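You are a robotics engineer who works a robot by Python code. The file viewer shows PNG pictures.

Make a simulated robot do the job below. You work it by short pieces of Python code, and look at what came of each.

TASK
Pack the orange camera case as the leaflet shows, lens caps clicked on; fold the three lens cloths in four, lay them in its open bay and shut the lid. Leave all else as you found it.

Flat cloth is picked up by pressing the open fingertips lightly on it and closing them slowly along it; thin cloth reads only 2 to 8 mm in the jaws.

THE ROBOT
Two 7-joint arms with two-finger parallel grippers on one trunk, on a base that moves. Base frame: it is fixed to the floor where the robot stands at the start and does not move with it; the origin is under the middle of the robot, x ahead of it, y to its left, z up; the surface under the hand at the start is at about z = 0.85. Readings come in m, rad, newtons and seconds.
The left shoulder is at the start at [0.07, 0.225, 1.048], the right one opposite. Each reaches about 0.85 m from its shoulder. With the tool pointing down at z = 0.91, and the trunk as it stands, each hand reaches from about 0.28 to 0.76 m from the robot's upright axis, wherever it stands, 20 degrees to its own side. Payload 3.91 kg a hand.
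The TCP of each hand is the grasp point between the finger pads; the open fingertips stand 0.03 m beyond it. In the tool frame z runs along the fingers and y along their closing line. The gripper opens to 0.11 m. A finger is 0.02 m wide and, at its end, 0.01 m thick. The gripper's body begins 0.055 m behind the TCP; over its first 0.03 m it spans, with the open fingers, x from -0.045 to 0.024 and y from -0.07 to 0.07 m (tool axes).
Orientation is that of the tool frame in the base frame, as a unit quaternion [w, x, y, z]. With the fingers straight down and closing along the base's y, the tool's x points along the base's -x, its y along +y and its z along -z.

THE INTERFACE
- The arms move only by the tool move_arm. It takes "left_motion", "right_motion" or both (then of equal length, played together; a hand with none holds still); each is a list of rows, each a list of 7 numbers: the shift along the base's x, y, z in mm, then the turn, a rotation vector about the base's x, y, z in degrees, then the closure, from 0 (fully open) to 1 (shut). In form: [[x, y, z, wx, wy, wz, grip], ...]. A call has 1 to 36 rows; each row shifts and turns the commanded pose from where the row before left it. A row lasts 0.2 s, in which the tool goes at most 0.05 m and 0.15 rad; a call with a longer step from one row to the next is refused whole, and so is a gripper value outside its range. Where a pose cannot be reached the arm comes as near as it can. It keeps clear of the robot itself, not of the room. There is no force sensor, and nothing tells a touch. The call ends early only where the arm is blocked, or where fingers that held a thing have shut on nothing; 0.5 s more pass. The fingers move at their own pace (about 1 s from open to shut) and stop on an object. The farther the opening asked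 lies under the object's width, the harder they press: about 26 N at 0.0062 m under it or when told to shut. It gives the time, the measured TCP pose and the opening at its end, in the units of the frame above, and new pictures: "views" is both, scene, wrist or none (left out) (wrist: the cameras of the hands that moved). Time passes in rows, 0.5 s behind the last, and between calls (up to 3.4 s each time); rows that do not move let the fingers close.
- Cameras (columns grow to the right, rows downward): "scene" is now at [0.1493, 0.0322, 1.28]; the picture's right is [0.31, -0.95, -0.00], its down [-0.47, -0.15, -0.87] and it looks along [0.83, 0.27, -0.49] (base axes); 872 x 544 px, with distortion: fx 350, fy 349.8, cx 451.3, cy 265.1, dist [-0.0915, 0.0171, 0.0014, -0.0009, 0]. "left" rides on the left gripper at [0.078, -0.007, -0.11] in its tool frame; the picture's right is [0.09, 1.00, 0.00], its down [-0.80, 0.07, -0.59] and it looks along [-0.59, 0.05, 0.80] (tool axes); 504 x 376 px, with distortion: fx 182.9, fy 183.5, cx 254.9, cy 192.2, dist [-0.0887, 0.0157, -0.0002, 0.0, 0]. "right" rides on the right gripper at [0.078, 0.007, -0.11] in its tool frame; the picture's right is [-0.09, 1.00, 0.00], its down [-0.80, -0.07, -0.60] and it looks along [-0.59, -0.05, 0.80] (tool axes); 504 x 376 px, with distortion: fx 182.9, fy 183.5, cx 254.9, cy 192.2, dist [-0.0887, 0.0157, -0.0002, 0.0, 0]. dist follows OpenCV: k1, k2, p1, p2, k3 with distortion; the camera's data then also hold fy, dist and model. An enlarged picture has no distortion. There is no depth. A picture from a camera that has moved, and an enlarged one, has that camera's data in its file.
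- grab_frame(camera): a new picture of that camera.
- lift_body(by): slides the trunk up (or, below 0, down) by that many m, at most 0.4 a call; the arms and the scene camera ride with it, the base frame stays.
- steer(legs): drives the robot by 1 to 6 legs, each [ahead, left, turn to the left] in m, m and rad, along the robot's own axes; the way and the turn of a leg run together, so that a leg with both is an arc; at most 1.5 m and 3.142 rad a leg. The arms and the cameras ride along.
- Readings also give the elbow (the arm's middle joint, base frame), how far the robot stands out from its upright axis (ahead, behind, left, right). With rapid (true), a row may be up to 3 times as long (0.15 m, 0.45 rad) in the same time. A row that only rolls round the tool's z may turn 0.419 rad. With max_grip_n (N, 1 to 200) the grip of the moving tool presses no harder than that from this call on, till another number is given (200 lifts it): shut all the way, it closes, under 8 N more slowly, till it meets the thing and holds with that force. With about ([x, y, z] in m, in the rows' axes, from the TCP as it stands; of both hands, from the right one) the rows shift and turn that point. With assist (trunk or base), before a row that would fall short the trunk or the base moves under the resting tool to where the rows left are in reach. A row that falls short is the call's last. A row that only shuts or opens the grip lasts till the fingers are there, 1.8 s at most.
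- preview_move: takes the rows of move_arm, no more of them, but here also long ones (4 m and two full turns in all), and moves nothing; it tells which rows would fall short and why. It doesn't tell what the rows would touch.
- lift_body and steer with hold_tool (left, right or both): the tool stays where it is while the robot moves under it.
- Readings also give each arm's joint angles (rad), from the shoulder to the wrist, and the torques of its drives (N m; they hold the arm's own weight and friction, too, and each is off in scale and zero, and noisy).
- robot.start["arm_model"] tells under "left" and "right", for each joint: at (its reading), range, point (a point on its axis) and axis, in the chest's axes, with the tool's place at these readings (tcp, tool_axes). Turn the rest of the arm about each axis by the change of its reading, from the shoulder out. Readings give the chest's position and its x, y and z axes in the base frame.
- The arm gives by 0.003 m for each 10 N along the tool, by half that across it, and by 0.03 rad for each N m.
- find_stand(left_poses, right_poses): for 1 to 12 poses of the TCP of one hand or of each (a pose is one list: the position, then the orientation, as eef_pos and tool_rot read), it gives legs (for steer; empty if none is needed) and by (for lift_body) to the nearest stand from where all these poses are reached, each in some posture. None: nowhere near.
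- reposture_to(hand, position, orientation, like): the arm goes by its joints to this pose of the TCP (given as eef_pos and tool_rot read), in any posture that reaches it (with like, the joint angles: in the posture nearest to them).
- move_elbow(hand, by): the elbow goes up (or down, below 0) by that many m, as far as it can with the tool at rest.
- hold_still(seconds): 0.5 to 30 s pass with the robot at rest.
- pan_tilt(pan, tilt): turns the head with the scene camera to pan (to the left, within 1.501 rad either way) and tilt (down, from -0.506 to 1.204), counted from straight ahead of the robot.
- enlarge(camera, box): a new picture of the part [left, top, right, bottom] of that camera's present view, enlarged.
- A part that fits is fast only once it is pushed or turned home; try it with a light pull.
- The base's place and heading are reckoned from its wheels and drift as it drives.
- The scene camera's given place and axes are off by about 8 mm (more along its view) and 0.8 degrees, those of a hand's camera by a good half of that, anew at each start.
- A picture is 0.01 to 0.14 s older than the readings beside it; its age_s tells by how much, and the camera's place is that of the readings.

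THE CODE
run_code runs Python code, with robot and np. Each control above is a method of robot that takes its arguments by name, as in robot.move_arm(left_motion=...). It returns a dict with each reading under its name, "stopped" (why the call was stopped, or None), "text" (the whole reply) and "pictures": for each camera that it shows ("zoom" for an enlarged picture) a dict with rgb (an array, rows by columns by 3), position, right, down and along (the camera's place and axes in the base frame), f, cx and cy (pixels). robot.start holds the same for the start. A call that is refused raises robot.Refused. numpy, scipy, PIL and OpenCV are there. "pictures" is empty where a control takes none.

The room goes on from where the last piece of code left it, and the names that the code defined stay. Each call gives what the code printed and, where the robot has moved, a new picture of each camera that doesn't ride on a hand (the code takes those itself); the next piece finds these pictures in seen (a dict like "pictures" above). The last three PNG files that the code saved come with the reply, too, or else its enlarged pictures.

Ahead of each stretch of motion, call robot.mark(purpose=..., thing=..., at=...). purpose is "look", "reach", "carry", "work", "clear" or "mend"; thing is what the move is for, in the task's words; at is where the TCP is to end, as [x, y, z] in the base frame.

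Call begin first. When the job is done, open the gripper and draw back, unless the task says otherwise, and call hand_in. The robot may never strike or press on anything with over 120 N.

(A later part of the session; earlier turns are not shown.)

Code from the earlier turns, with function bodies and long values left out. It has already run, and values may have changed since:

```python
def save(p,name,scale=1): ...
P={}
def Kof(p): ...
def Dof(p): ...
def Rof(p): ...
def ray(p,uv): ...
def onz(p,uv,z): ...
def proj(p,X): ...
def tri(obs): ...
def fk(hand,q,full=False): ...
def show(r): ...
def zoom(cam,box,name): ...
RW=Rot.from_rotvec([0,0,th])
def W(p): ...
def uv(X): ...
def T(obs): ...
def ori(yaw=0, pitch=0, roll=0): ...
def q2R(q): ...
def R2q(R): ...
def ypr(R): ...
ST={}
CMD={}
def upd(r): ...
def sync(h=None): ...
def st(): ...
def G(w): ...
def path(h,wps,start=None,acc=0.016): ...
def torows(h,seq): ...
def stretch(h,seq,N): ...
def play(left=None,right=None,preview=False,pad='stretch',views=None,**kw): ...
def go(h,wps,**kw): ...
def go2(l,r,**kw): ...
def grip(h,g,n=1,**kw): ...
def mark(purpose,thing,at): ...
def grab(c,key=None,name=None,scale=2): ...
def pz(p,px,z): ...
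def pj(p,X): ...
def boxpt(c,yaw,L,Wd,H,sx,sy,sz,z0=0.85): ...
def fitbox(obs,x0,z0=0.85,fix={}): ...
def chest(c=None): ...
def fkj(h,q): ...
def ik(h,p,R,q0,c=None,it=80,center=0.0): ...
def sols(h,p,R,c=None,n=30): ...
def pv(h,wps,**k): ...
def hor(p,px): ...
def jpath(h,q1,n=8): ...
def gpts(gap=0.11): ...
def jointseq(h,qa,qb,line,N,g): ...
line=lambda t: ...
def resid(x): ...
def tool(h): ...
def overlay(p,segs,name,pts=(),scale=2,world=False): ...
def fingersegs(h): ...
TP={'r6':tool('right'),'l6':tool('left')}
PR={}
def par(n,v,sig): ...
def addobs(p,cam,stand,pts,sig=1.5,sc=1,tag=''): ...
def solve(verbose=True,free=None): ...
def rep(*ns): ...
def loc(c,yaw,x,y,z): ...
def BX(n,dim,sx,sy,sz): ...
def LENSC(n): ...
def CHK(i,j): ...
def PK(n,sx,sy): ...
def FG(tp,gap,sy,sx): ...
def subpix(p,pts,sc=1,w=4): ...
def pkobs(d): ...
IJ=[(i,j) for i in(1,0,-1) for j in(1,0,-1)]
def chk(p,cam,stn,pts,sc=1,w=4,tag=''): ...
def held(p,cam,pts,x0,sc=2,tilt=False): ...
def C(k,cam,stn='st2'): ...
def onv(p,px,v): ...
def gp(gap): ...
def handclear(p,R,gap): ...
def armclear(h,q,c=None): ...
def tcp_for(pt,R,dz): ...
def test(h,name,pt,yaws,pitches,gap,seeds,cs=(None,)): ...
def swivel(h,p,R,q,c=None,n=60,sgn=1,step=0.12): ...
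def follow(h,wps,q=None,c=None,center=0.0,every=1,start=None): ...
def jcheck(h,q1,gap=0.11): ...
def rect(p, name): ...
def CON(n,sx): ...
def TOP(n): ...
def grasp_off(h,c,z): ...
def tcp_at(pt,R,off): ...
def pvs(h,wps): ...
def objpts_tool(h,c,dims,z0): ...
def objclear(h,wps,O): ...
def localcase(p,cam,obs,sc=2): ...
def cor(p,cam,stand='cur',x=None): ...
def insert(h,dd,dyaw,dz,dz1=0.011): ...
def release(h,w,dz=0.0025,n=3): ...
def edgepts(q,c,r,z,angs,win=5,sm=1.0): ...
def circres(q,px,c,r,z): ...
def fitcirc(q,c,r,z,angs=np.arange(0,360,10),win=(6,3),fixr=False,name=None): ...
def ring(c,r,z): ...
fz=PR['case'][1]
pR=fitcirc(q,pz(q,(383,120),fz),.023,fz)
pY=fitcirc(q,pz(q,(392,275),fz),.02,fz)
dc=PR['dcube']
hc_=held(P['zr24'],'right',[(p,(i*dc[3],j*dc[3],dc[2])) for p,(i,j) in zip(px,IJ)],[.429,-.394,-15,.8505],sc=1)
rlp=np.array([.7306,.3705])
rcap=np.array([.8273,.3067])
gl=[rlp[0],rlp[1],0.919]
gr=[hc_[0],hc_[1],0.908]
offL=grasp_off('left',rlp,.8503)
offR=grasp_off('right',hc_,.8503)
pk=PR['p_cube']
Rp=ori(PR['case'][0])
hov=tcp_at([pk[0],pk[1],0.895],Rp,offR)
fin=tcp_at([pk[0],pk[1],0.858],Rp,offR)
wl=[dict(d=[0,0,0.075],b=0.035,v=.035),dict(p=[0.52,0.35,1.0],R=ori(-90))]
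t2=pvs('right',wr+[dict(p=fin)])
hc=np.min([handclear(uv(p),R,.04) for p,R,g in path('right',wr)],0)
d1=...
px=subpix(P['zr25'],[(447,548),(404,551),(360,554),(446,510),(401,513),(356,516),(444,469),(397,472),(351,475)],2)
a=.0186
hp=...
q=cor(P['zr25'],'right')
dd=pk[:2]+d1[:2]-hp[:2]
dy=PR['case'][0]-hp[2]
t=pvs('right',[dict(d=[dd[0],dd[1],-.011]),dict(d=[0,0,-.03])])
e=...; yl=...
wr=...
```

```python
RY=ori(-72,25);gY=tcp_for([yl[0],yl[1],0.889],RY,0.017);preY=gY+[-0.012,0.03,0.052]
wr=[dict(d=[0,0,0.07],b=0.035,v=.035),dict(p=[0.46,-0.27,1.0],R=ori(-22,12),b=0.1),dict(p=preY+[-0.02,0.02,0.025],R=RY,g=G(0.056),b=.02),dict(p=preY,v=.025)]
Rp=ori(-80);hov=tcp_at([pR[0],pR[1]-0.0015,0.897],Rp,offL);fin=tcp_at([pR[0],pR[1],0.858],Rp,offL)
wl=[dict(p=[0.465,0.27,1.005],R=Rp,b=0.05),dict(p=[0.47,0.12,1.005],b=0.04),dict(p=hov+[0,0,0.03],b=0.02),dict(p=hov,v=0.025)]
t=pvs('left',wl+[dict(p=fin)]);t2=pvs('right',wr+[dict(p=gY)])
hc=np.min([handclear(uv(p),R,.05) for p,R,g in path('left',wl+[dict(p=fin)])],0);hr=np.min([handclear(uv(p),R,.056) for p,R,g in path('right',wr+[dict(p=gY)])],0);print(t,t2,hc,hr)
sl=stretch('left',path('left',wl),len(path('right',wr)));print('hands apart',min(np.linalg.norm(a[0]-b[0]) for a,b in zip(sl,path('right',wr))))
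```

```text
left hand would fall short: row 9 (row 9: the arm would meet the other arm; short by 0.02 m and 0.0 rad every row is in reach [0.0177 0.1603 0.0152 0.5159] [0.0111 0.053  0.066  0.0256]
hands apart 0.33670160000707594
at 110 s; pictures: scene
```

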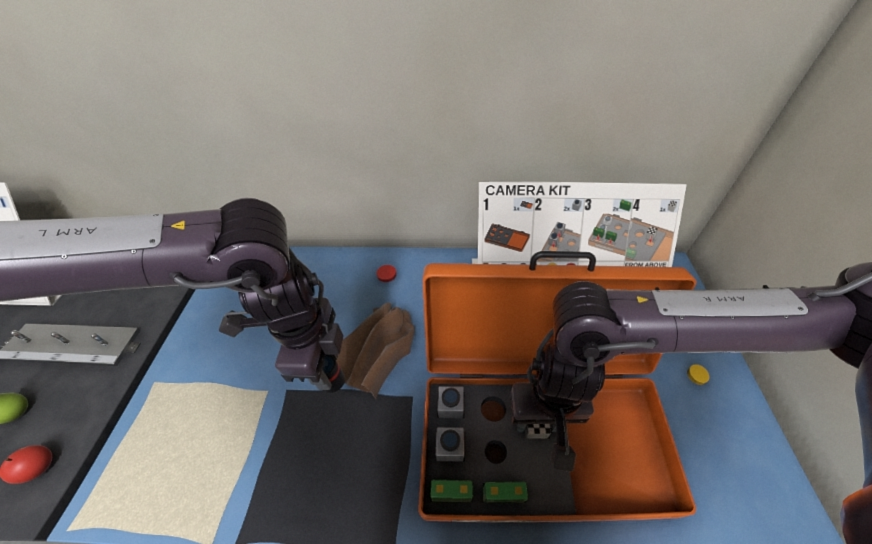

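```python
wr=[dict(d=[0,0,0.07],b=0.035,v=.035),dict(p=[0.47,-0.345,1.0],R=ori(-22,12),b=0.08),dict(p=preY+[-0.02,0.015,0.025],R=RY,g=G(0.056),b=.02),dict(p=preY,v=.025)]
Rp=ori(-91);hov=tcp_at([pR[0],pR[1]-0.0015,0.897],Rp,offL);fin=tcp_at([pR[0],pR[1],0.858],Rp,offL)
wl=[dict(p=[0.465,0.27,1.005],R=Rp,b=0.05),dict(p=[0.47,0.12,1.005],b=0.04),dict(p=hov+[0,0,0.03],b=0.02),dict(p=hov,v=0.025)]
hc=np.min([handclear(uv(p),R,.05) for p,R,g in path('left',wl+[dict(p=fin)])],0);hr=np.min([handclear(uv(p),R,.056) for p,R,g in path('right',wr+[dict(p=gY)])],0);print(hc,hr)
t=go2(wl,wr,preview=True)['text']
if 'every' in t and hc[0]>.018 and hr[[0,1,3]].min()>.018:
    mark('carry','red lens',fin)
    go2(wl,wr);st()
    TP['l26']=tool('left');P['zl26']=zoom('left',[150,70,370,235],'z1');save(P['zl26'],'z1',2)
    TP['r26']=tool('right');grab('right','r26','right');P['zr26']=zoom('right',[170,80,350,215],'z2');save(P['zr26'],'z2',2)
```

```text
[0.0189 0.1614 0.0163 0.5261] [0.0203 0.053  0.063  0.0256]
rows 20 | every row is in reach
left [0.4901 0.0716 0.9641] ypr [-91.1   0.3  -0.2] gap 0.041 err mm [-0.1 -0.5 -0.6] q [1.719, -0.056, -1.953, 1.703, -1.159, 0.094, 1.73] elbow [0.49 0.34 1.34]
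right [ 0.6446 -0.4069  0.9566] ypr [-71.9  25.   -0.4] gap 0.0551 err mm [-0.7 -0.8  0.2] q [1.419, 1.166, -1.688, 1.292, -1.227, -0.421, 2.943] elbow [ 0.33 -0.34  1.28]
t 115.2 stopped None chest [0.1342 0.1463 1.3035]
at 115 s; pictures: scene, z1.png, right.png, z2.png
```

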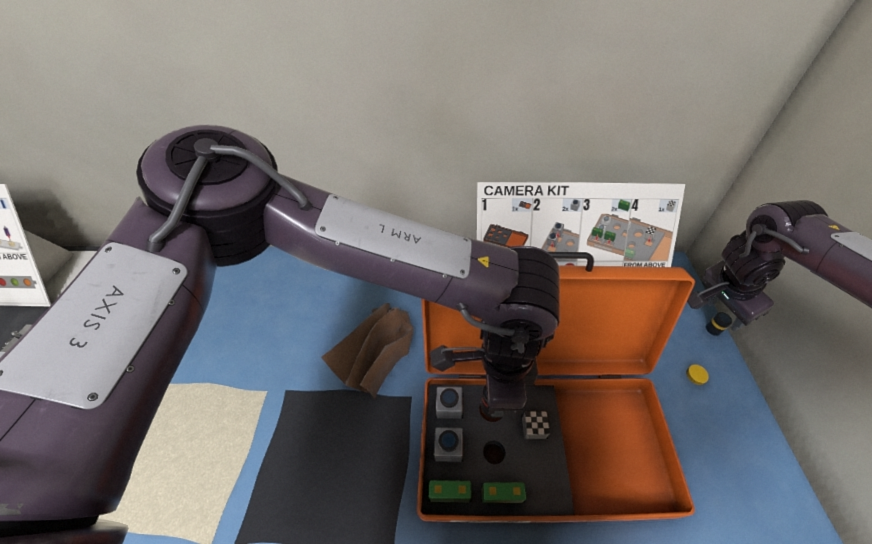

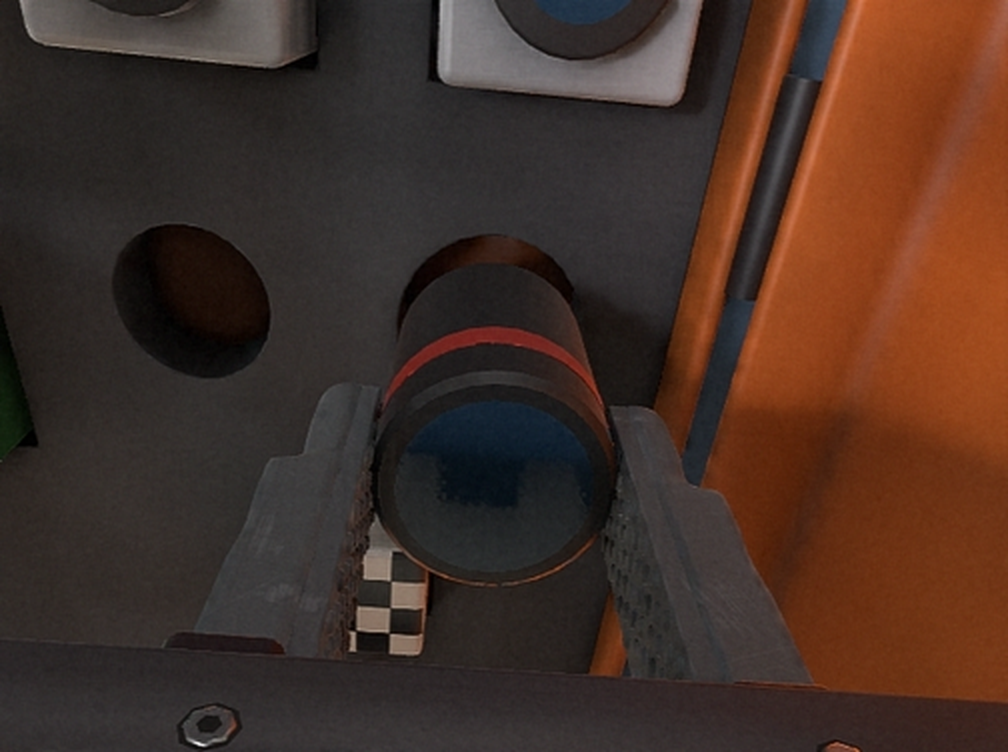

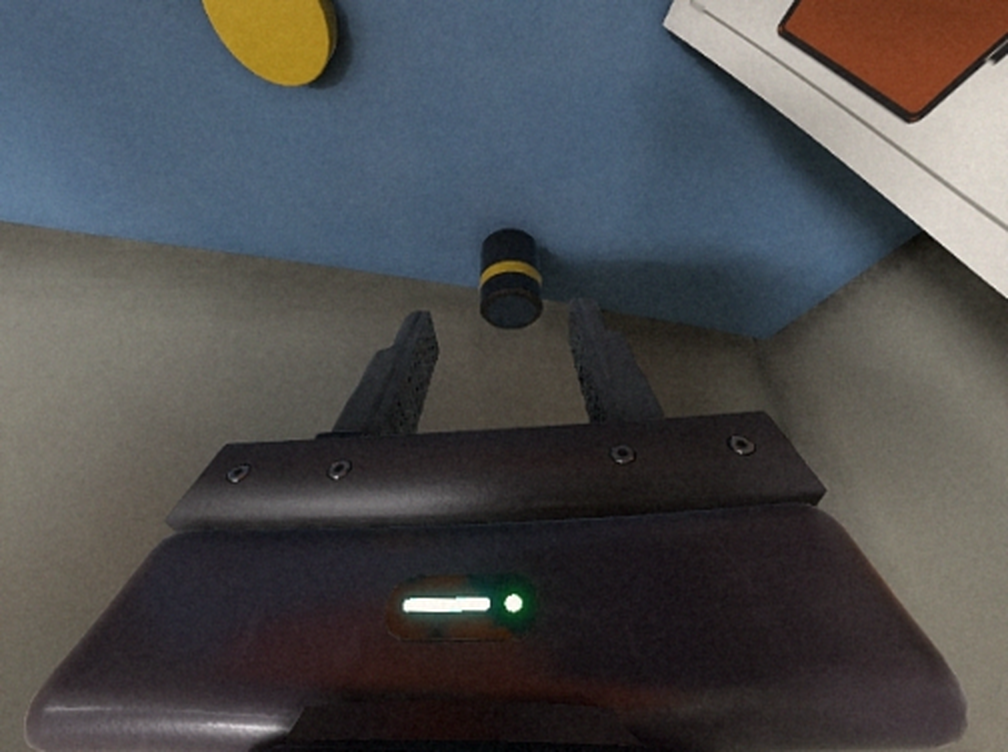

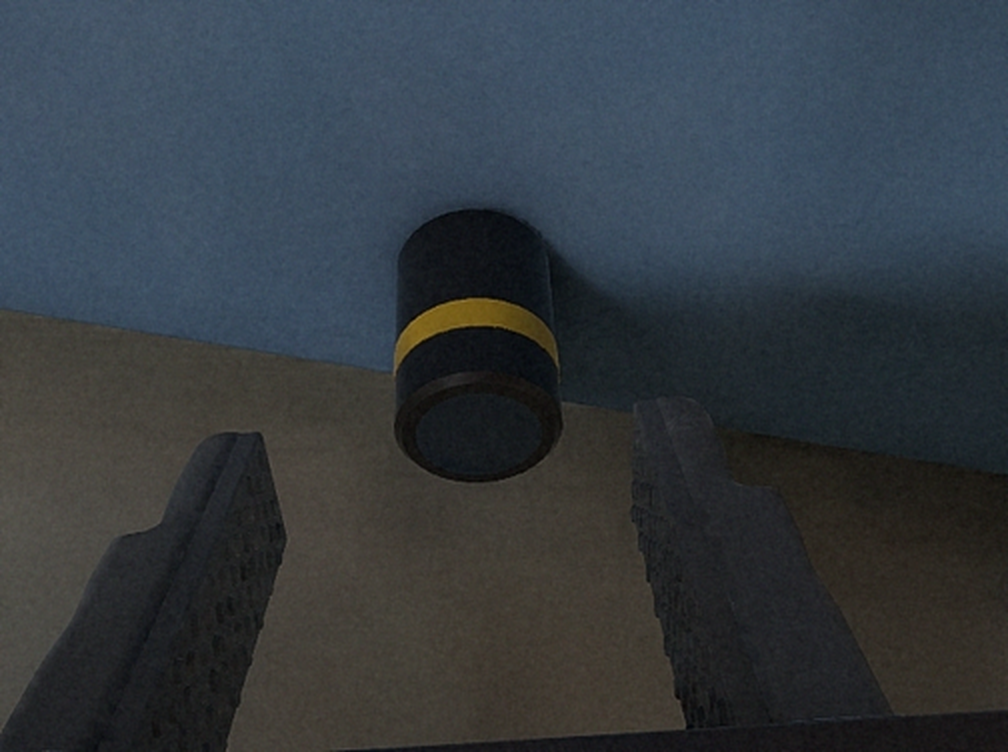

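```python
q=cor(P['zl26'],'left')
d1=localcase(P['zl26'],'left',pkobs(dict(camF=[None,(318,69),None,None],camB=[None,None,(428,80),None],batR=[None,(38,445),None,None])))
cY=fitcirc(q,pY+d1*[1,1,0],pY[2],fz);cR=fitcirc(q,pR+d1*[1,1,0],pR[2],fz,np.arange(20,165,5),fixr=True);print('pocket',cR[:2],'by shift',pR[:2]+d1[:2],pR[:2]+cY[:2]-pY[:2])
b0=uv(TP['l26'][0]+TP['l26'][1].apply(offL));print(b0)
top=fitcirc(q,b0,.0208,b0[2]+.059,np.arange(-160,-20,6));gl_=fitcirc(q,b0,.0167,b0[2]+.06,win=(3,2));bot=fitcirc(q,b0,.0208,b0[2],np.arange(40,140,5),fixr=True,win=(3,2))
overlay(q,[ring(cR,cR[2],fz),ring(top,top[2],b0[2]+.059),ring(bot,.0208,b0[2])],'z1')
q=cor(P['zr26'],'right')
for H in(.046,.048,.05):
    c0=pz(q,(239,215),.8503+H);o=fitcirc(q,c0,.0167,.8503+H-.001,np.arange(-170,30,8),win=(4,3));b_=fitcirc(q,o,o[2],.8503,np.arange(55,160,5),fixr=True,win=(8,4,3));print(H,(o-b_)*1000)
P['z26y']=zoom('scene',[670,295,760,395],'z2')
```

```text
case shift mm [-0.1 -2.2  0.3] rms 0.50
circle [0.4177 0.0736 0.0186] n 36 med res mm 0.09
circle [0.49   0.0722 0.0226] n 28 med res mm 0.11
pocket [0.49   0.0722] by shift [0.4901 0.0719] [0.4898 0.0719]
[0.4899 0.0717 0.8964]
circle [0.4897 0.0731 0.0201] n 24 med res mm 0.20
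circle [0.4895 0.0707 0.0168] n 17 med res mm 0.24
circle [0.4899 0.0727 0.0208] n 20 med res mm 0.01
circle [ 0.6605 -0.4462  0.0166] n 25 med res mm 0.17
circle [ 0.6606 -0.4459  0.0166] n 21 med res mm 0.16
0.046 [-0.117  -0.2893  0.    ]
circle [ 0.6599 -0.4439  0.0163] n 25 med res mm 0.20
circle [ 0.6605 -0.4457  0.0163] n 21 med res mm 0.14
0.048 [-0.5867  1.7499  0.    ]
circle [ 0.6593 -0.4416  0.016 ] n 25 med res mm 0.18
circle [ 0.6605 -0.4455  0.016 ] n 21 med res mm 0.11
0.05 [-1.1773  3.849   0.    ]
at 115 s; pictures: z1.png, z2.png
```

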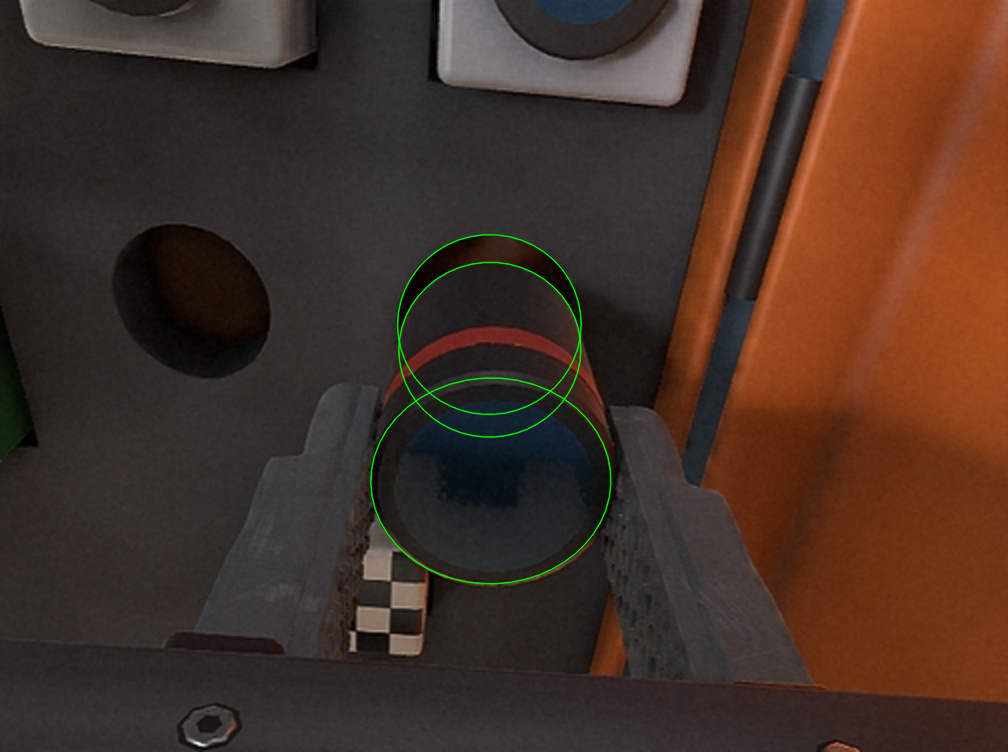

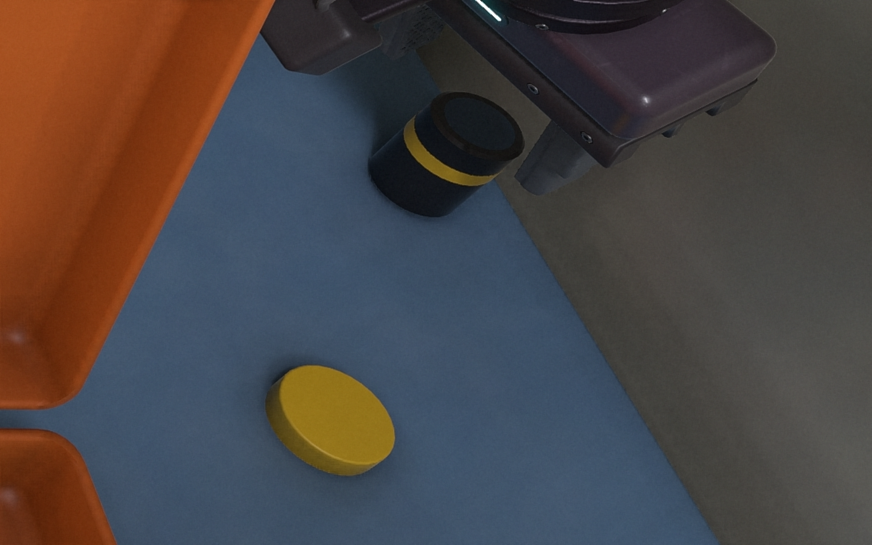

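```python
ylp=np.array([.6605,-.446]);gY=tcp_for([ylp[0],ylp[1],0.890],RY,0.017)
c=uv(CMD['left'][0])
go2([dict(p=c+[0.0001,0,-0.011],v=0.015,b=.003),dict(p=c+[0.0001,0,-0.0415],v=0.013)],[dict(p=gY+[-0.003,0.008,0.02],g=G(0.052),v=.02,b=.01),dict(p=gY+[0.0005,0.0006,0],v=.02)]);st()
print(uv(tool('left')[0]+tool('left')[1].apply(offL)))
save(zoom('left',[150,70,370,235],'z1'),'z1',2);P['zr27']=zoom('right',[170,80,350,215],'z2');save(P['zr27'],'z2',2)
```

```text
left [0.4901 0.0711 0.9263] ypr [-91.    0.1  -0.1] gap 0.041 err mm [-0.2 -1.   3.1] q [1.658, -0.093, -2.03, 1.642, -1.096, 0.051, 1.707] elbow [0.5  0.33 1.32]
right [ 0.6573 -0.4388  0.9061] ypr [-72.   25.1   0.1] gap 0.0521 err mm [-1.5 -0.3  0.7] q [1.311, 1.079, -1.712, 1.063, -1.047, -0.351, 2.817] elbow [ 0.35 -0.33  1.26]
t 116.5 stopped None chest [0.1333 0.1465 1.3037]
[0.49   0.0714 0.8586]
at 116 s; pictures: scene, z1.png, z2.png
```

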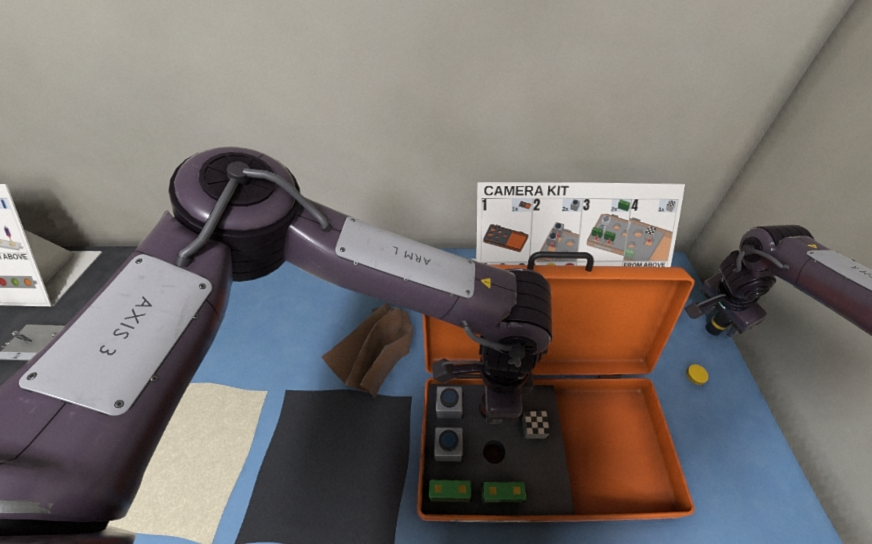

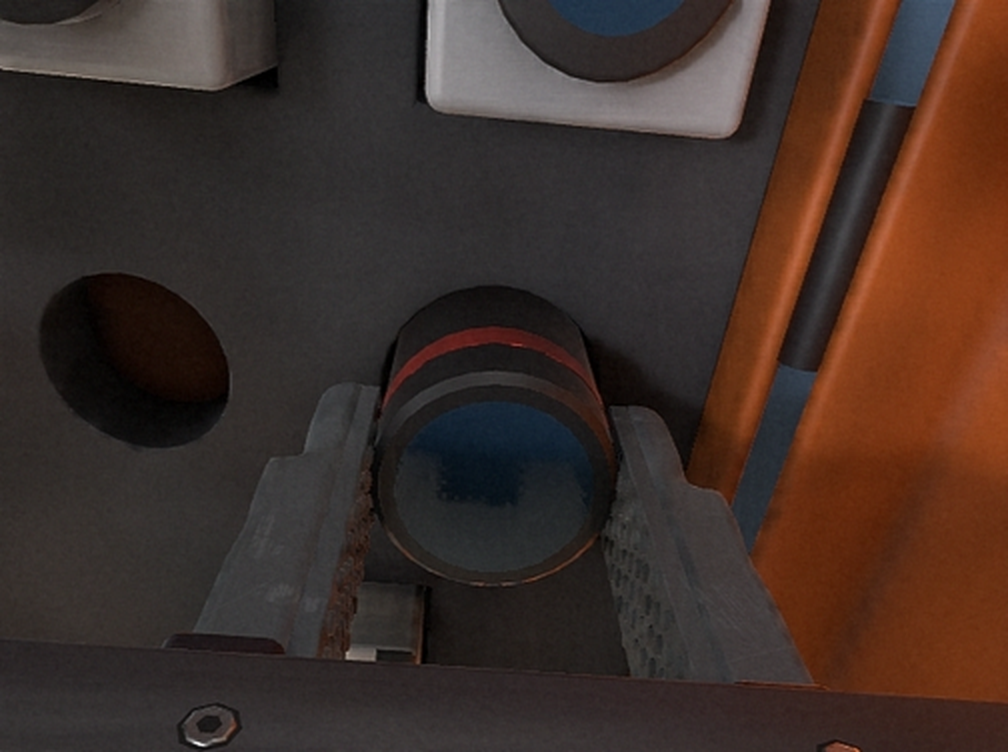

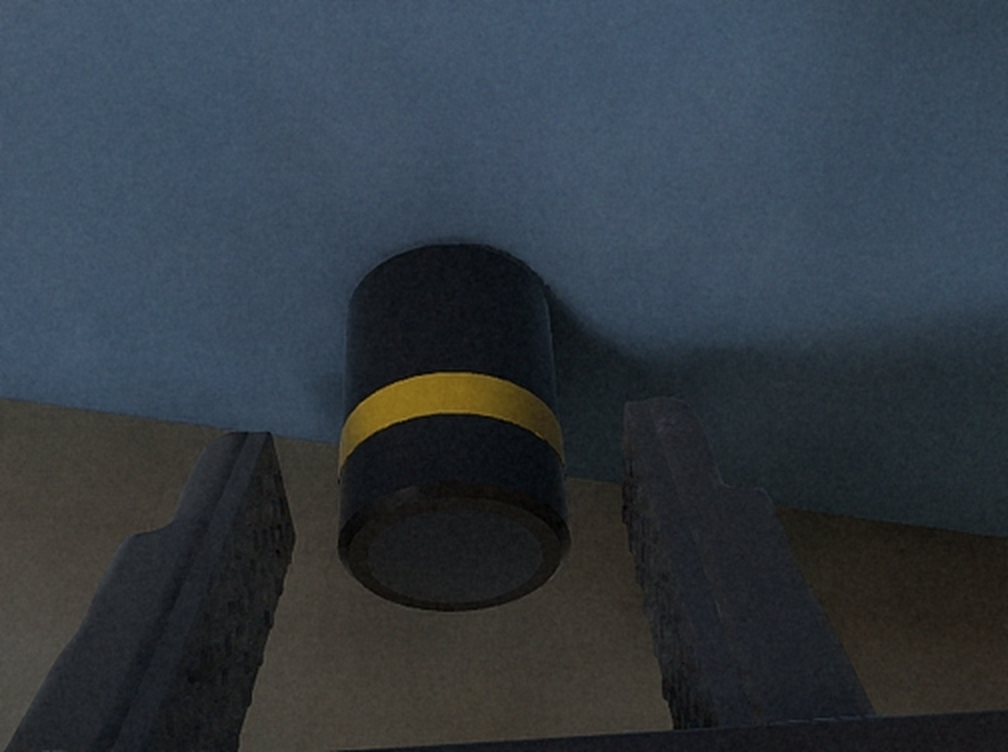

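```python
c=uv(CMD['left'][0]);mark('clear','red lens',[0.47,0.12,1.0])
play(left=[(W(c+[0,0,.0025]),CMD['left'][1],G(.049))]*4,right=[(CMD['right'][0],CMD['right'][1],1.)]*4);st()
q=cor(P['zr27'],'right');b_=fitcirc(q,ylp,.0166,.8503,np.arange(55,160,5),fixr=True);o=fitcirc(q,ylp,.0166,.8953,np.arange(-170,30,8),win=(4,3))
offR=grasp_off('right',(b_+o)/2,.8503);print(offR);offR[1]=0
Rp=ori(60,25);hov=tcp_at([pY[0]+.0005,pY[1],0.895],Rp,offR);fin=tcp_at([pY[0],pY[1],0.858],Rp,offR)
wr=[dict(d=[-0.012,0.03,0.07],b=0.03,v=.03),dict(p=[0.47,-0.35,1.0],R=ori(-25,15),b=0.08),dict(p=[0.41,-0.12,1.0],R=ori(35,15),b=0.08),dict(p=hov+[0,0,0.04],R=Rp,b=0.025),dict(p=hov,v=0.025)]
hr=np.min([handclear(uv(p),R,.034) for p,R,g in path('right',wr+[dict(p=fin)])],0);print(hr,pvs('right',wr[:3]),follow('right',wr,every=999).round(2))
def capgrasp(c,R,clear=0.001,shift=0.002):
    # the lowest fingertip corner ends 'clear' above the table; the cap's axis passes 'shift' behind the tip's middle
    Rl=RW.inv()*R;tip=Rl.apply([0,0,.03]);low=min(Rl.apply([sx*.01,0,.03])[2] for sx in(-1,1));ax=Rl.apply([shift,0,.026])
    return np.array([c[0]-ax[0],c[1]-ax[1],0.8503+clear-low])
for yaw,pit in((-20,15),(-20,20),(-35,20)):
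    RC=ori(yaw,pit);gC=capgrasp(rcap,RC)
    wl=[dict(d=[-0.01,0,0.07],b=0.035,v=.035),dict(p=[0.46,0.31,1.0],R=ori(-80),b=0.08),dict(p=gC+[-0.05,0.01,0.08],R=RC,g=G(0.068),b=.04),dict(p=gC+[-0.008,0,0.04],v=.025)]
    print(yaw,pit,gC,pvs('left',wl+[dict(p=gC)]),np.min([handclear(uv(p),R,.06) for p,R,g in path('left',wl)],0),follow('left',wl+[dict(p=gC)],every=999).round(2))
```

```text
left [0.4902 0.072  0.9244] ypr [-91.   -0.   -0.2] gap 0.049 err mm [-0.1 -0.1 -1.3] q [1.655, -0.091, -2.032, 1.644, -1.096, 0.049, 1.707] elbow [0.49 0.33 1.32]
right [ 0.6577 -0.4395  0.9053] ypr [-71.9  25.    0. ] gap 0.0327 err mm [-1.1 -0.9 -0.1] q [1.311, 1.079, -1.71, 1.061, -1.047, -0.349, 2.813] elbow [ 0.35 -0.33  1.26]
t 117.4 stopped None chest [0.1342 0.1461 1.3034]
circle [ 0.6617 -0.4462  0.0166] n 21 med res mm 0.15
circle [ 0.6613 -0.4481  0.0158] n 24 med res mm 0.10
[0.0156 0.0012 0.0534]
    [ 0.656 -0.433  0.919] [ 1.34  1.09 -1.7   1.1  -1.09 -0.37  2.84] e0.000 m0.17 [ 0.35 -0.34  1.26]
[0.0351 0.0558 0.0534 0.0293] right hand would fall short: row 17, 18, 19 (row 17: joint 4, 5 at its end (1 is at the shoulder); short by 0.011 m and 0.035 rad; the last pose is in reach with the trunk moved by 0.05 m; with assist [ 1.21  1.   -1.78  2.44 -0.88 -0.62  1.67]
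    [0.488 0.072 0.941] [ 1.68 -0.08 -2.01  1.67 -1.12  0.07  1.72] e0.000 m0.33 [0.5  0.33 1.33]
-20 15 [0.8228 0.3083 0.8829] every row is in reach [0.0174 0.1356 0.0169 0.5259] [ 1.4   0.12 -2.11  0.54 -0.84  0.32  1.86]
    [0.488 0.072 0.941] [ 1.68 -0.08 -2.01  1.67 -1.12  0.07  1.72] e0.000 m0.33 [0.5  0.33 1.33]
-20 20 [0.8207 0.3091 0.8829] every row is in reach [0.0175 0.1383 0.0171 0.5259] [ 1.42  0.25 -2.05  0.76 -0.75  0.16  1.9 ]
    [0.488 0.072 0.941] [ 1.69 -0.08 -2.    1.67 -1.12  0.07  1.72] e0.000 m0.33 [0.5  0.33 1.33]
-35 20 [0.8216 0.3107 0.8829] every row is in reach [0.0173 0.1429 0.0168 0.5259] [ 1.42  0.25 -2.08  0.7  -0.72  0.3   1.63]
at 117 s; pictures: scene
```

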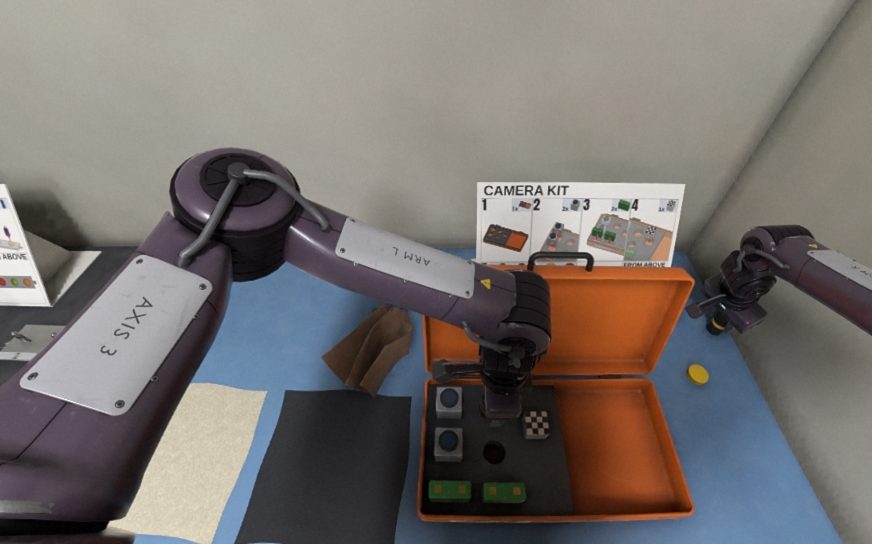

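```python
RC=ori(-20,15);gC=capgrasp(rcap,RC)
wl=[dict(d=[-0.01,0,0.07],b=0.035,v=.035),dict(p=[0.46,0.31,1.0],R=ori(-80),b=0.08),dict(p=gC+[-0.06,0.01,0.085],R=RC,g=G(0.068),b=.04),dict(p=gC+[-0.008,0,0.04],v=.025)]
for yw in(90,105,120):
    Rp=ori(yw,25);hov=tcp_at([pY[0]+.0005,pY[1],0.895],Rp,offR);fin=tcp_at([pY[0],pY[1],0.858],Rp,offR)
    wr=[dict(d=[-0.012,0.03,0.07],b=0.03,v=.03),dict(p=[0.48,-0.35,0.99],R=ori(-10,12),b=0.08),dict(p=[0.46,-0.12,0.985],R=ori(yw-35,5),b=0.08),dict(p=hov+[0,0,0.036],R=Rp,b=0.025),dict(p=hov,v=0.025)]
    hr=np.min([handclear(uv(p),R,.034) for p,R,g in path('right',wr+[dict(p=fin)])],0);print(yw,hr);go2(wl,wr,preview=True);follow('right',wr,every=5)
```

```text
90 [0.0368 0.0558 0.0563 0.0292]
rows 29 | every row is in reach
    [ 0.656 -0.433  0.919] [ 1.34  1.09 -1.7   1.1  -1.09 -0.37  2.84] e0.000 m0.17 [ 0.35 -0.34  1.26]
    [ 0.595 -0.391  0.98 ] [ 1.45  1.4  -1.66  1.59 -1.21 -0.37  2.65] e0.000 m0.25 [ 0.27 -0.37  1.29]
    [ 0.502 -0.356  0.988] [ 1.45  1.75 -1.66  1.93 -1.16 -0.17  2.03] e0.000 m0.30 [ 0.17 -0.38  1.3 ]
    [ 0.471 -0.251  0.988] [ 1.43  1.72 -1.65  2.18 -1.23 -0.15  1.69] e0.000 m0.24 [ 0.18 -0.38  1.3 ]
    [ 0.458 -0.121  0.985] [ 1.43  1.37 -1.65  2.33 -1.35 -0.17  1.57] e0.000 m0.12 [ 0.28 -0.37  1.29]
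    [0.424 0.043 0.986] [ 1.34  1.08 -1.66  2.42 -1.07 -0.2   1.31] e0.000 m0.09 [ 0.36 -0.33  1.26]
105 [0.0368 0.0558 0.0562 0.0292]
rows 31 | every row is in reach
    [ 0.656 -0.433  0.919] [ 1.34  1.09 -1.7   1.1  -1.09 -0.37  2.84] e0.000 m0.17 [ 0.35 -0.34  1.26]
    [ 0.595 -0.39   0.98 ] [ 1.45  1.41 -1.66  1.6  -1.21 -0.37  2.65] e0.000 m0.25 [ 0.27 -0.37  1.29]
    [ 0.501 -0.356  0.988] [ 1.45  1.75 -1.66  1.93 -1.16 -0.17  2.02] e0.000 m0.30 [ 0.17 -0.38  1.3 ]
    [ 0.473 -0.268  0.988] [ 1.43  1.75 -1.65  2.15 -1.21 -0.13  1.62] e0.000 m0.25 [ 0.17 -0.38  1.3 ]
    [ 0.464 -0.165  0.986] [ 1.43  1.52 -1.64  2.28 -1.3  -0.14  1.36] e0.000 m0.16 [ 0.24 -0.38  1.3 ]
    [ 0.44  -0.025  0.986] [ 1.39  1.2  -1.64  2.37 -1.21 -0.09  1.17] e0.000 m0.14 [ 0.33 -0.35  1.28]
    [0.421 0.068 0.95 ] [ 1.26  0.96 -1.7   2.27 -1.02 -0.13  0.93] e0.000 m0.25 [ 0.38 -0.31  1.24]
120 [0.0368 0.0558 0.056  0.0292]
rows 33 | every row is in reach
    [ 0.656 -0.433  0.919] [ 1.34  1.09 -1.7   1.1  -1.09 -0.37  2.84] e0.000 m0.17 [ 0.35 -0.34  1.26]
    [ 0.595 -0.39   0.98 ] [ 1.45  1.41 -1.66  1.6  -1.21 -0.37  2.65] e0.000 m0.25 [ 0.27 -0.37  1.29]
    [ 0.501 -0.356  0.988] [ 1.45  1.75 -1.66  1.93 -1.16 -0.17  2.02] e0.000 m0.30 [ 0.17 -0.38  1.3 ]
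    [ 0.474 -0.28   0.988] [ 1.43  1.77 -1.64  2.12 -1.2  -0.11  1.57] e0.000 m0.27 [ 0.16 -0.38  1.31]
    [ 0.466 -0.193  0.987] [ 1.42  1.59 -1.63  2.24 -1.28 -0.11  1.24] e0.000 m0.19 [ 0.21 -0.38  1.3 ]
    [ 0.454 -0.089  0.985] [ 1.42  1.29 -1.63  2.31 -1.34 -0.09  1.  ] e0.000 m0.13 [ 0.3  -0.36  1.29]
    [0.423 0.065 0.981] [ 1.34  0.91 -1.63  2.24 -1.16  0.05  0.77] e0.000 m0.27 [ 0.4  -0.3   1.26]
at 117 s; pictures: scene
```

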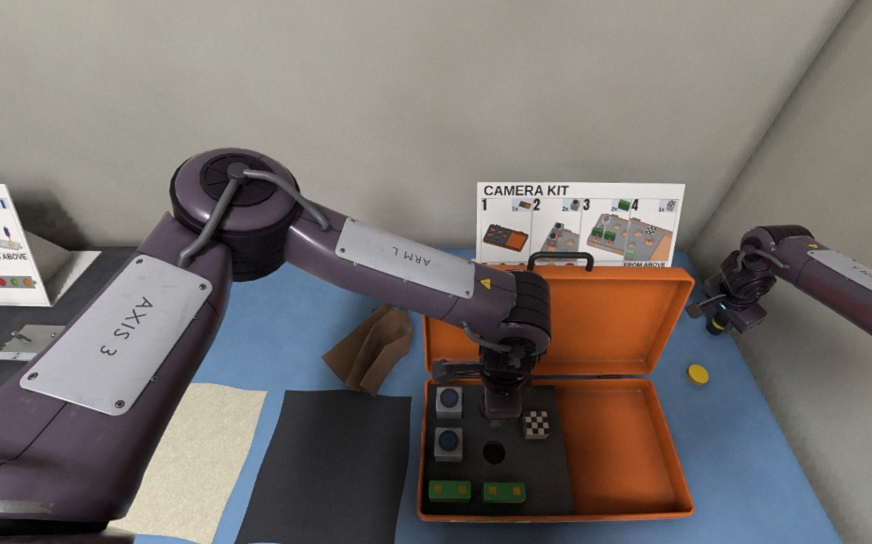

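```python
yw=100;Rp=ori(yw,25);hov=tcp_at([pY[0]+.0005,pY[1],0.895],Rp,offR);fin=tcp_at([pY[0],pY[1],0.858],Rp,offR)
wr=[dict(d=[-0.012,0.03,0.07],b=0.03,v=.03),dict(p=[0.48,-0.35,0.99],R=ori(-10,12),b=0.08),dict(p=[0.46,-0.12,0.99],R=ori(yw-35,5),b=0.08),dict(p=hov+[0,0,0.036],R=Rp,b=0.025),dict(p=hov,v=0.025)]
if 'every' in go2(wl,wr,preview=True)['text']:
    mark('carry','yellow lens',fin)
    go2(wl,wr);st()
    TP['l28']=tool('left');P['zl28']=zoom('left',[180,80,330,192],'z1');save(P['zl28'],'z1',2)
    TP['r28']=tool('right');P['zr28']=zoom('right',[140,60,370,232],'z2');save(P['zr28'],'z2',2)
```

```text
rows 30 | every row is in reach
left [0.8155 0.3078 0.9225] ypr [-20.1  15.1  -0.1] gap 0.0673 err mm [ 0.7 -0.5 -0.4] q [1.511, 0.243, -2.033, 0.787, -0.918, 0.209, 1.897] elbow [0.49 0.43 1.28]
right [0.4187 0.0669 0.9507] ypr [100.   25.2  -0.1] gap 0.0327 err mm [-1.4 -0.5  0.7] q [1.272, 1.002, -1.728, 2.313, -0.97, -0.18, 0.997] elbow [ 0.37 -0.32  1.25]
t 124.3 stopped None chest [0.1346 0.1488 1.3032]
at 124 s; pictures: scene, z1.png, z2.png
```

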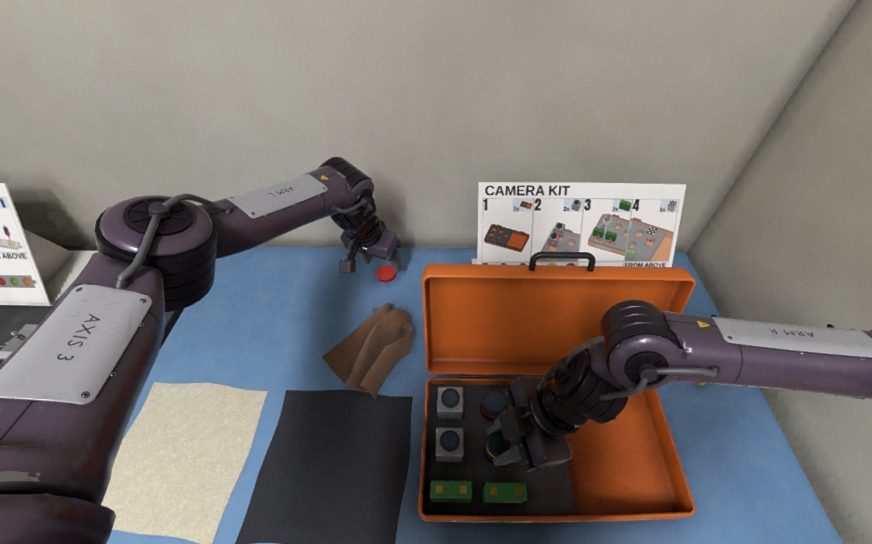

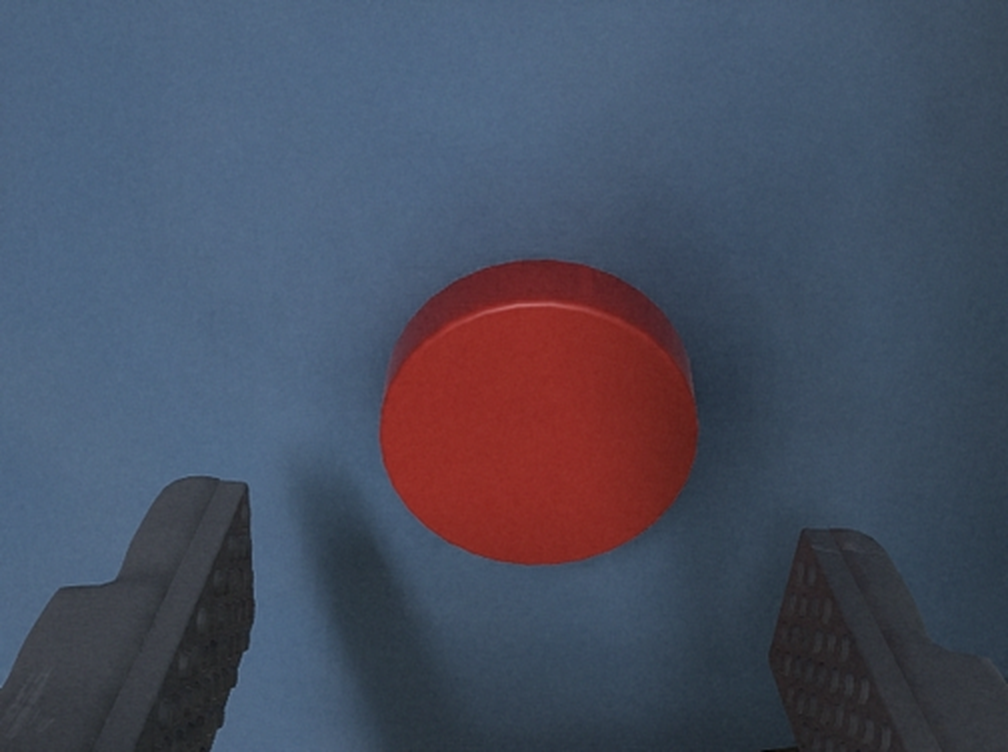

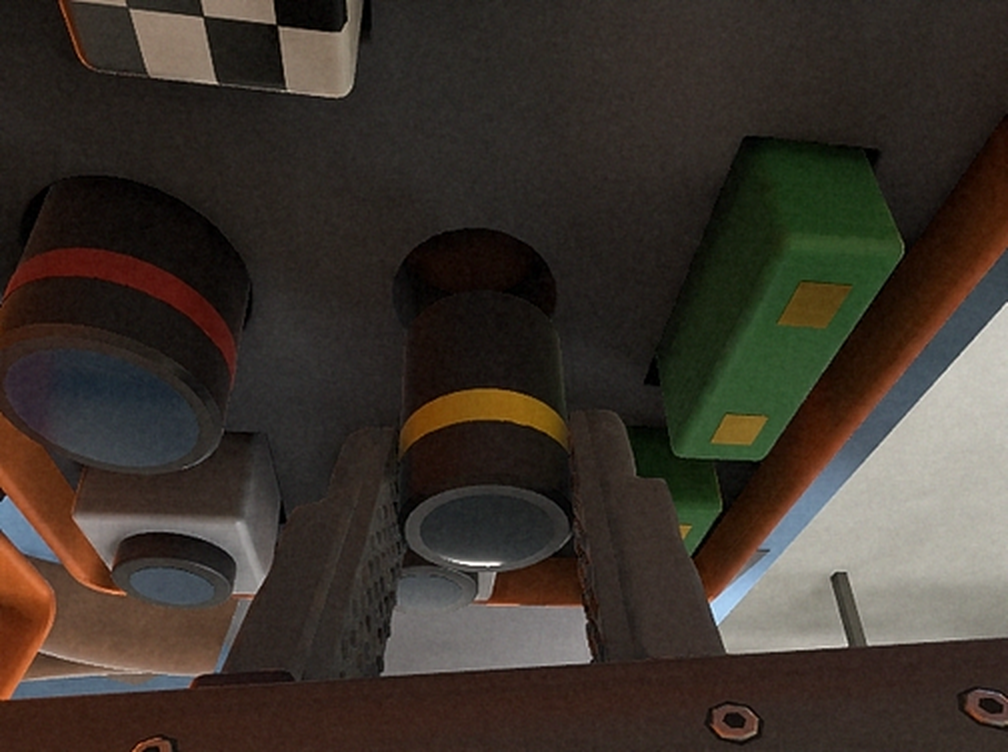

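```python
q=cor(P['zr28'],'right')
d1=localcase(P['zr28'],'right',pkobs(dict(cube=[None,None,None,(370,42)],batR=[(643,385),None,(881,150),None])))
cY=fitcirc(q,pY,pY[2],fz,np.arange(-190,30,6),fixr=True,win=(4,3));print('pocket',cY[:2],pY[:2]+d1[:2])
b0=uv(TP['r28'][0]+TP['r28'][1].apply(offR));print(b0)
top=fitcirc(q,b0,.0166,b0[2]+.045,np.arange(30,170,6),fixr=True,win=(3,2));gl_=fitcirc(q,b0,.0133,b0[2]+.046,win=(3,2));bot=fitcirc(q,b0,.0166,b0[2],np.arange(-145,-15,5),fixr=True,win=(3,2))
q2=dict(q);q2['rgb']=(255*(q['rgb']/255)**.6).astype(np.uint8)
overlay(q2,[ring(cY,cY[2],fz),ring(gl_,gl_[2],b0[2]+.046),ring(bot,.0166,b0[2])],'z2')
q=cor(P['zl28'],'left')
for H in(.010,.011,.012):
    o=fitcirc(q,rcap,.0233,.8503+H-.0005,np.arange(-120,80,8),win=(8,4,3));b_=fitcirc(q,o,o[2],.8503,np.arange(100,220,5),fixr=True,win=(6,4,3));print(H,(o-b_)*1000)
```

```text
case shift mm [ 1.5  1.1 -0. ] rms 0.55
circle [0.4195 0.0764 0.0186] n 37 med res mm 0.06
pocket [0.4195 0.0764] [0.4196 0.0768]
[0.4172 0.0754 0.8957]
circle [0.4176 0.0764 0.0166] n 17 med res mm 0.16
circle [0.4166 0.0749 0.0139] n 23 med res mm 0.09
circle [0.4179 0.076  0.0166] n 25 med res mm 0.10
circle [0.8282 0.3058 0.0236] n 25 med res mm 0.02
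circle [0.8276 0.306  0.0236] n 24 med res mm 0.01
0.01 [ 0.6034 -0.1918  0.    ]
circle [0.8274 0.306  0.0234] n 25 med res mm 0.02
circle [0.8274 0.306  0.0234] n 24 med res mm 0.01
0.011 [-0.0014 -0.0561  0.    ]
circle [0.8267 0.3062 0.0233] n 25 med res mm 0.02
circle [0.8273 0.3061 0.0233] n 24 med res mm 0.06
0.012 [-0.5593  0.0446  0.    ]
at 124 s; pictures: z2.png
```

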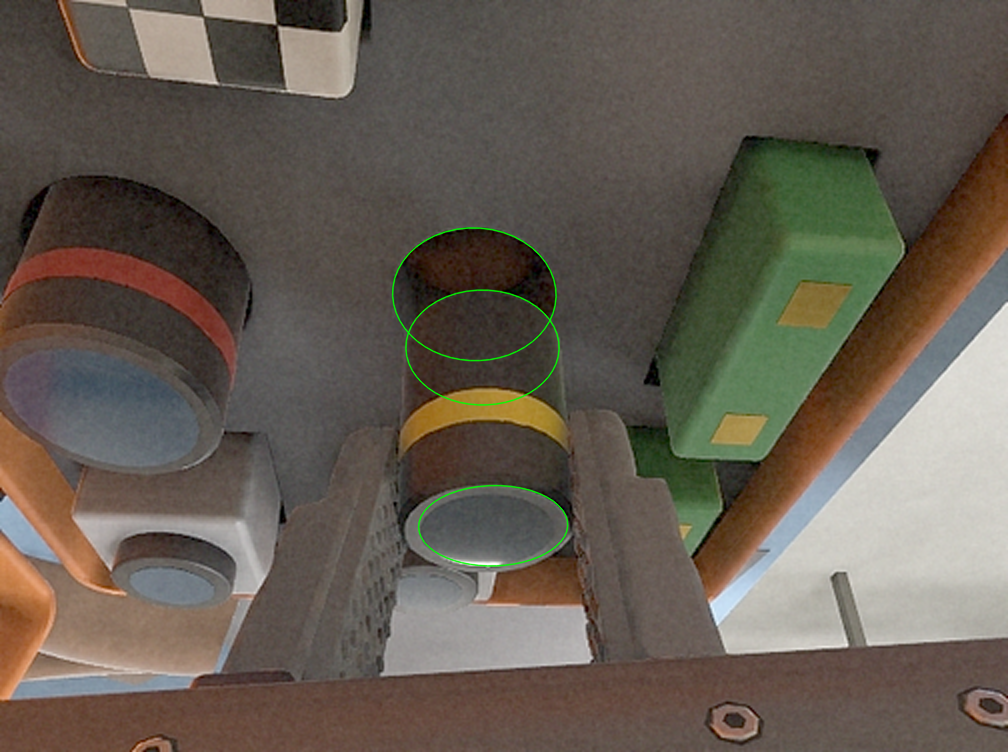

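```python
rcap=np.array([.8274,.306]);gC=capgrasp(rcap,RC,clear=0.0012)
c=uv(CMD['right'][0]);dd=np.array([.0016,.0005])
go2([dict(p=gC+[-0.002,0,0.018],g=G(0.064),v=.02,b=.01),dict(p=gC+[0,0.0003,0.0004],v=.012)],[dict(p=c+[*dd,-0.011],v=0.015,b=.003),dict(p=c+[*dd,-0.0405],v=0.013)]);st()
print(uv(tool('right')[0]+tool('right')[1].apply(offR)),gC)
P['zl29']=zoom('left',[180,100,330,212],'z1');save(P['zl29'],'z1',2);P['zr29']=zoom('right',[140,60,370,232],'z2');save(P['zr29'],'z2',2)
```

```text
left [0.8228 0.3072 0.8825] ypr [-20.1  15.2   0.1] gap 0.0642 err mm [-0.1 -0.7 -1. ] q [1.407, 0.143, -2.066, 0.579, -0.859, 0.262, 1.848] elbow [0.49 0.4  1.25]
right [0.4202 0.0679 0.9131] ypr [100.   25.3  -0.1] gap 0.0327 err mm [-1.5 -0.1  3.6] q [1.187, 0.972, -1.768, 2.224, -0.888, -0.229, 0.892] elbow [ 0.37 -0.31  1.23]
t 125.8 stopped None chest [0.1341 0.1489 1.3034]
[0.4187 0.0766 0.8582] [0.8229 0.3076 0.8831]
at 126 s; pictures: scene, z1.png, z2.png
```

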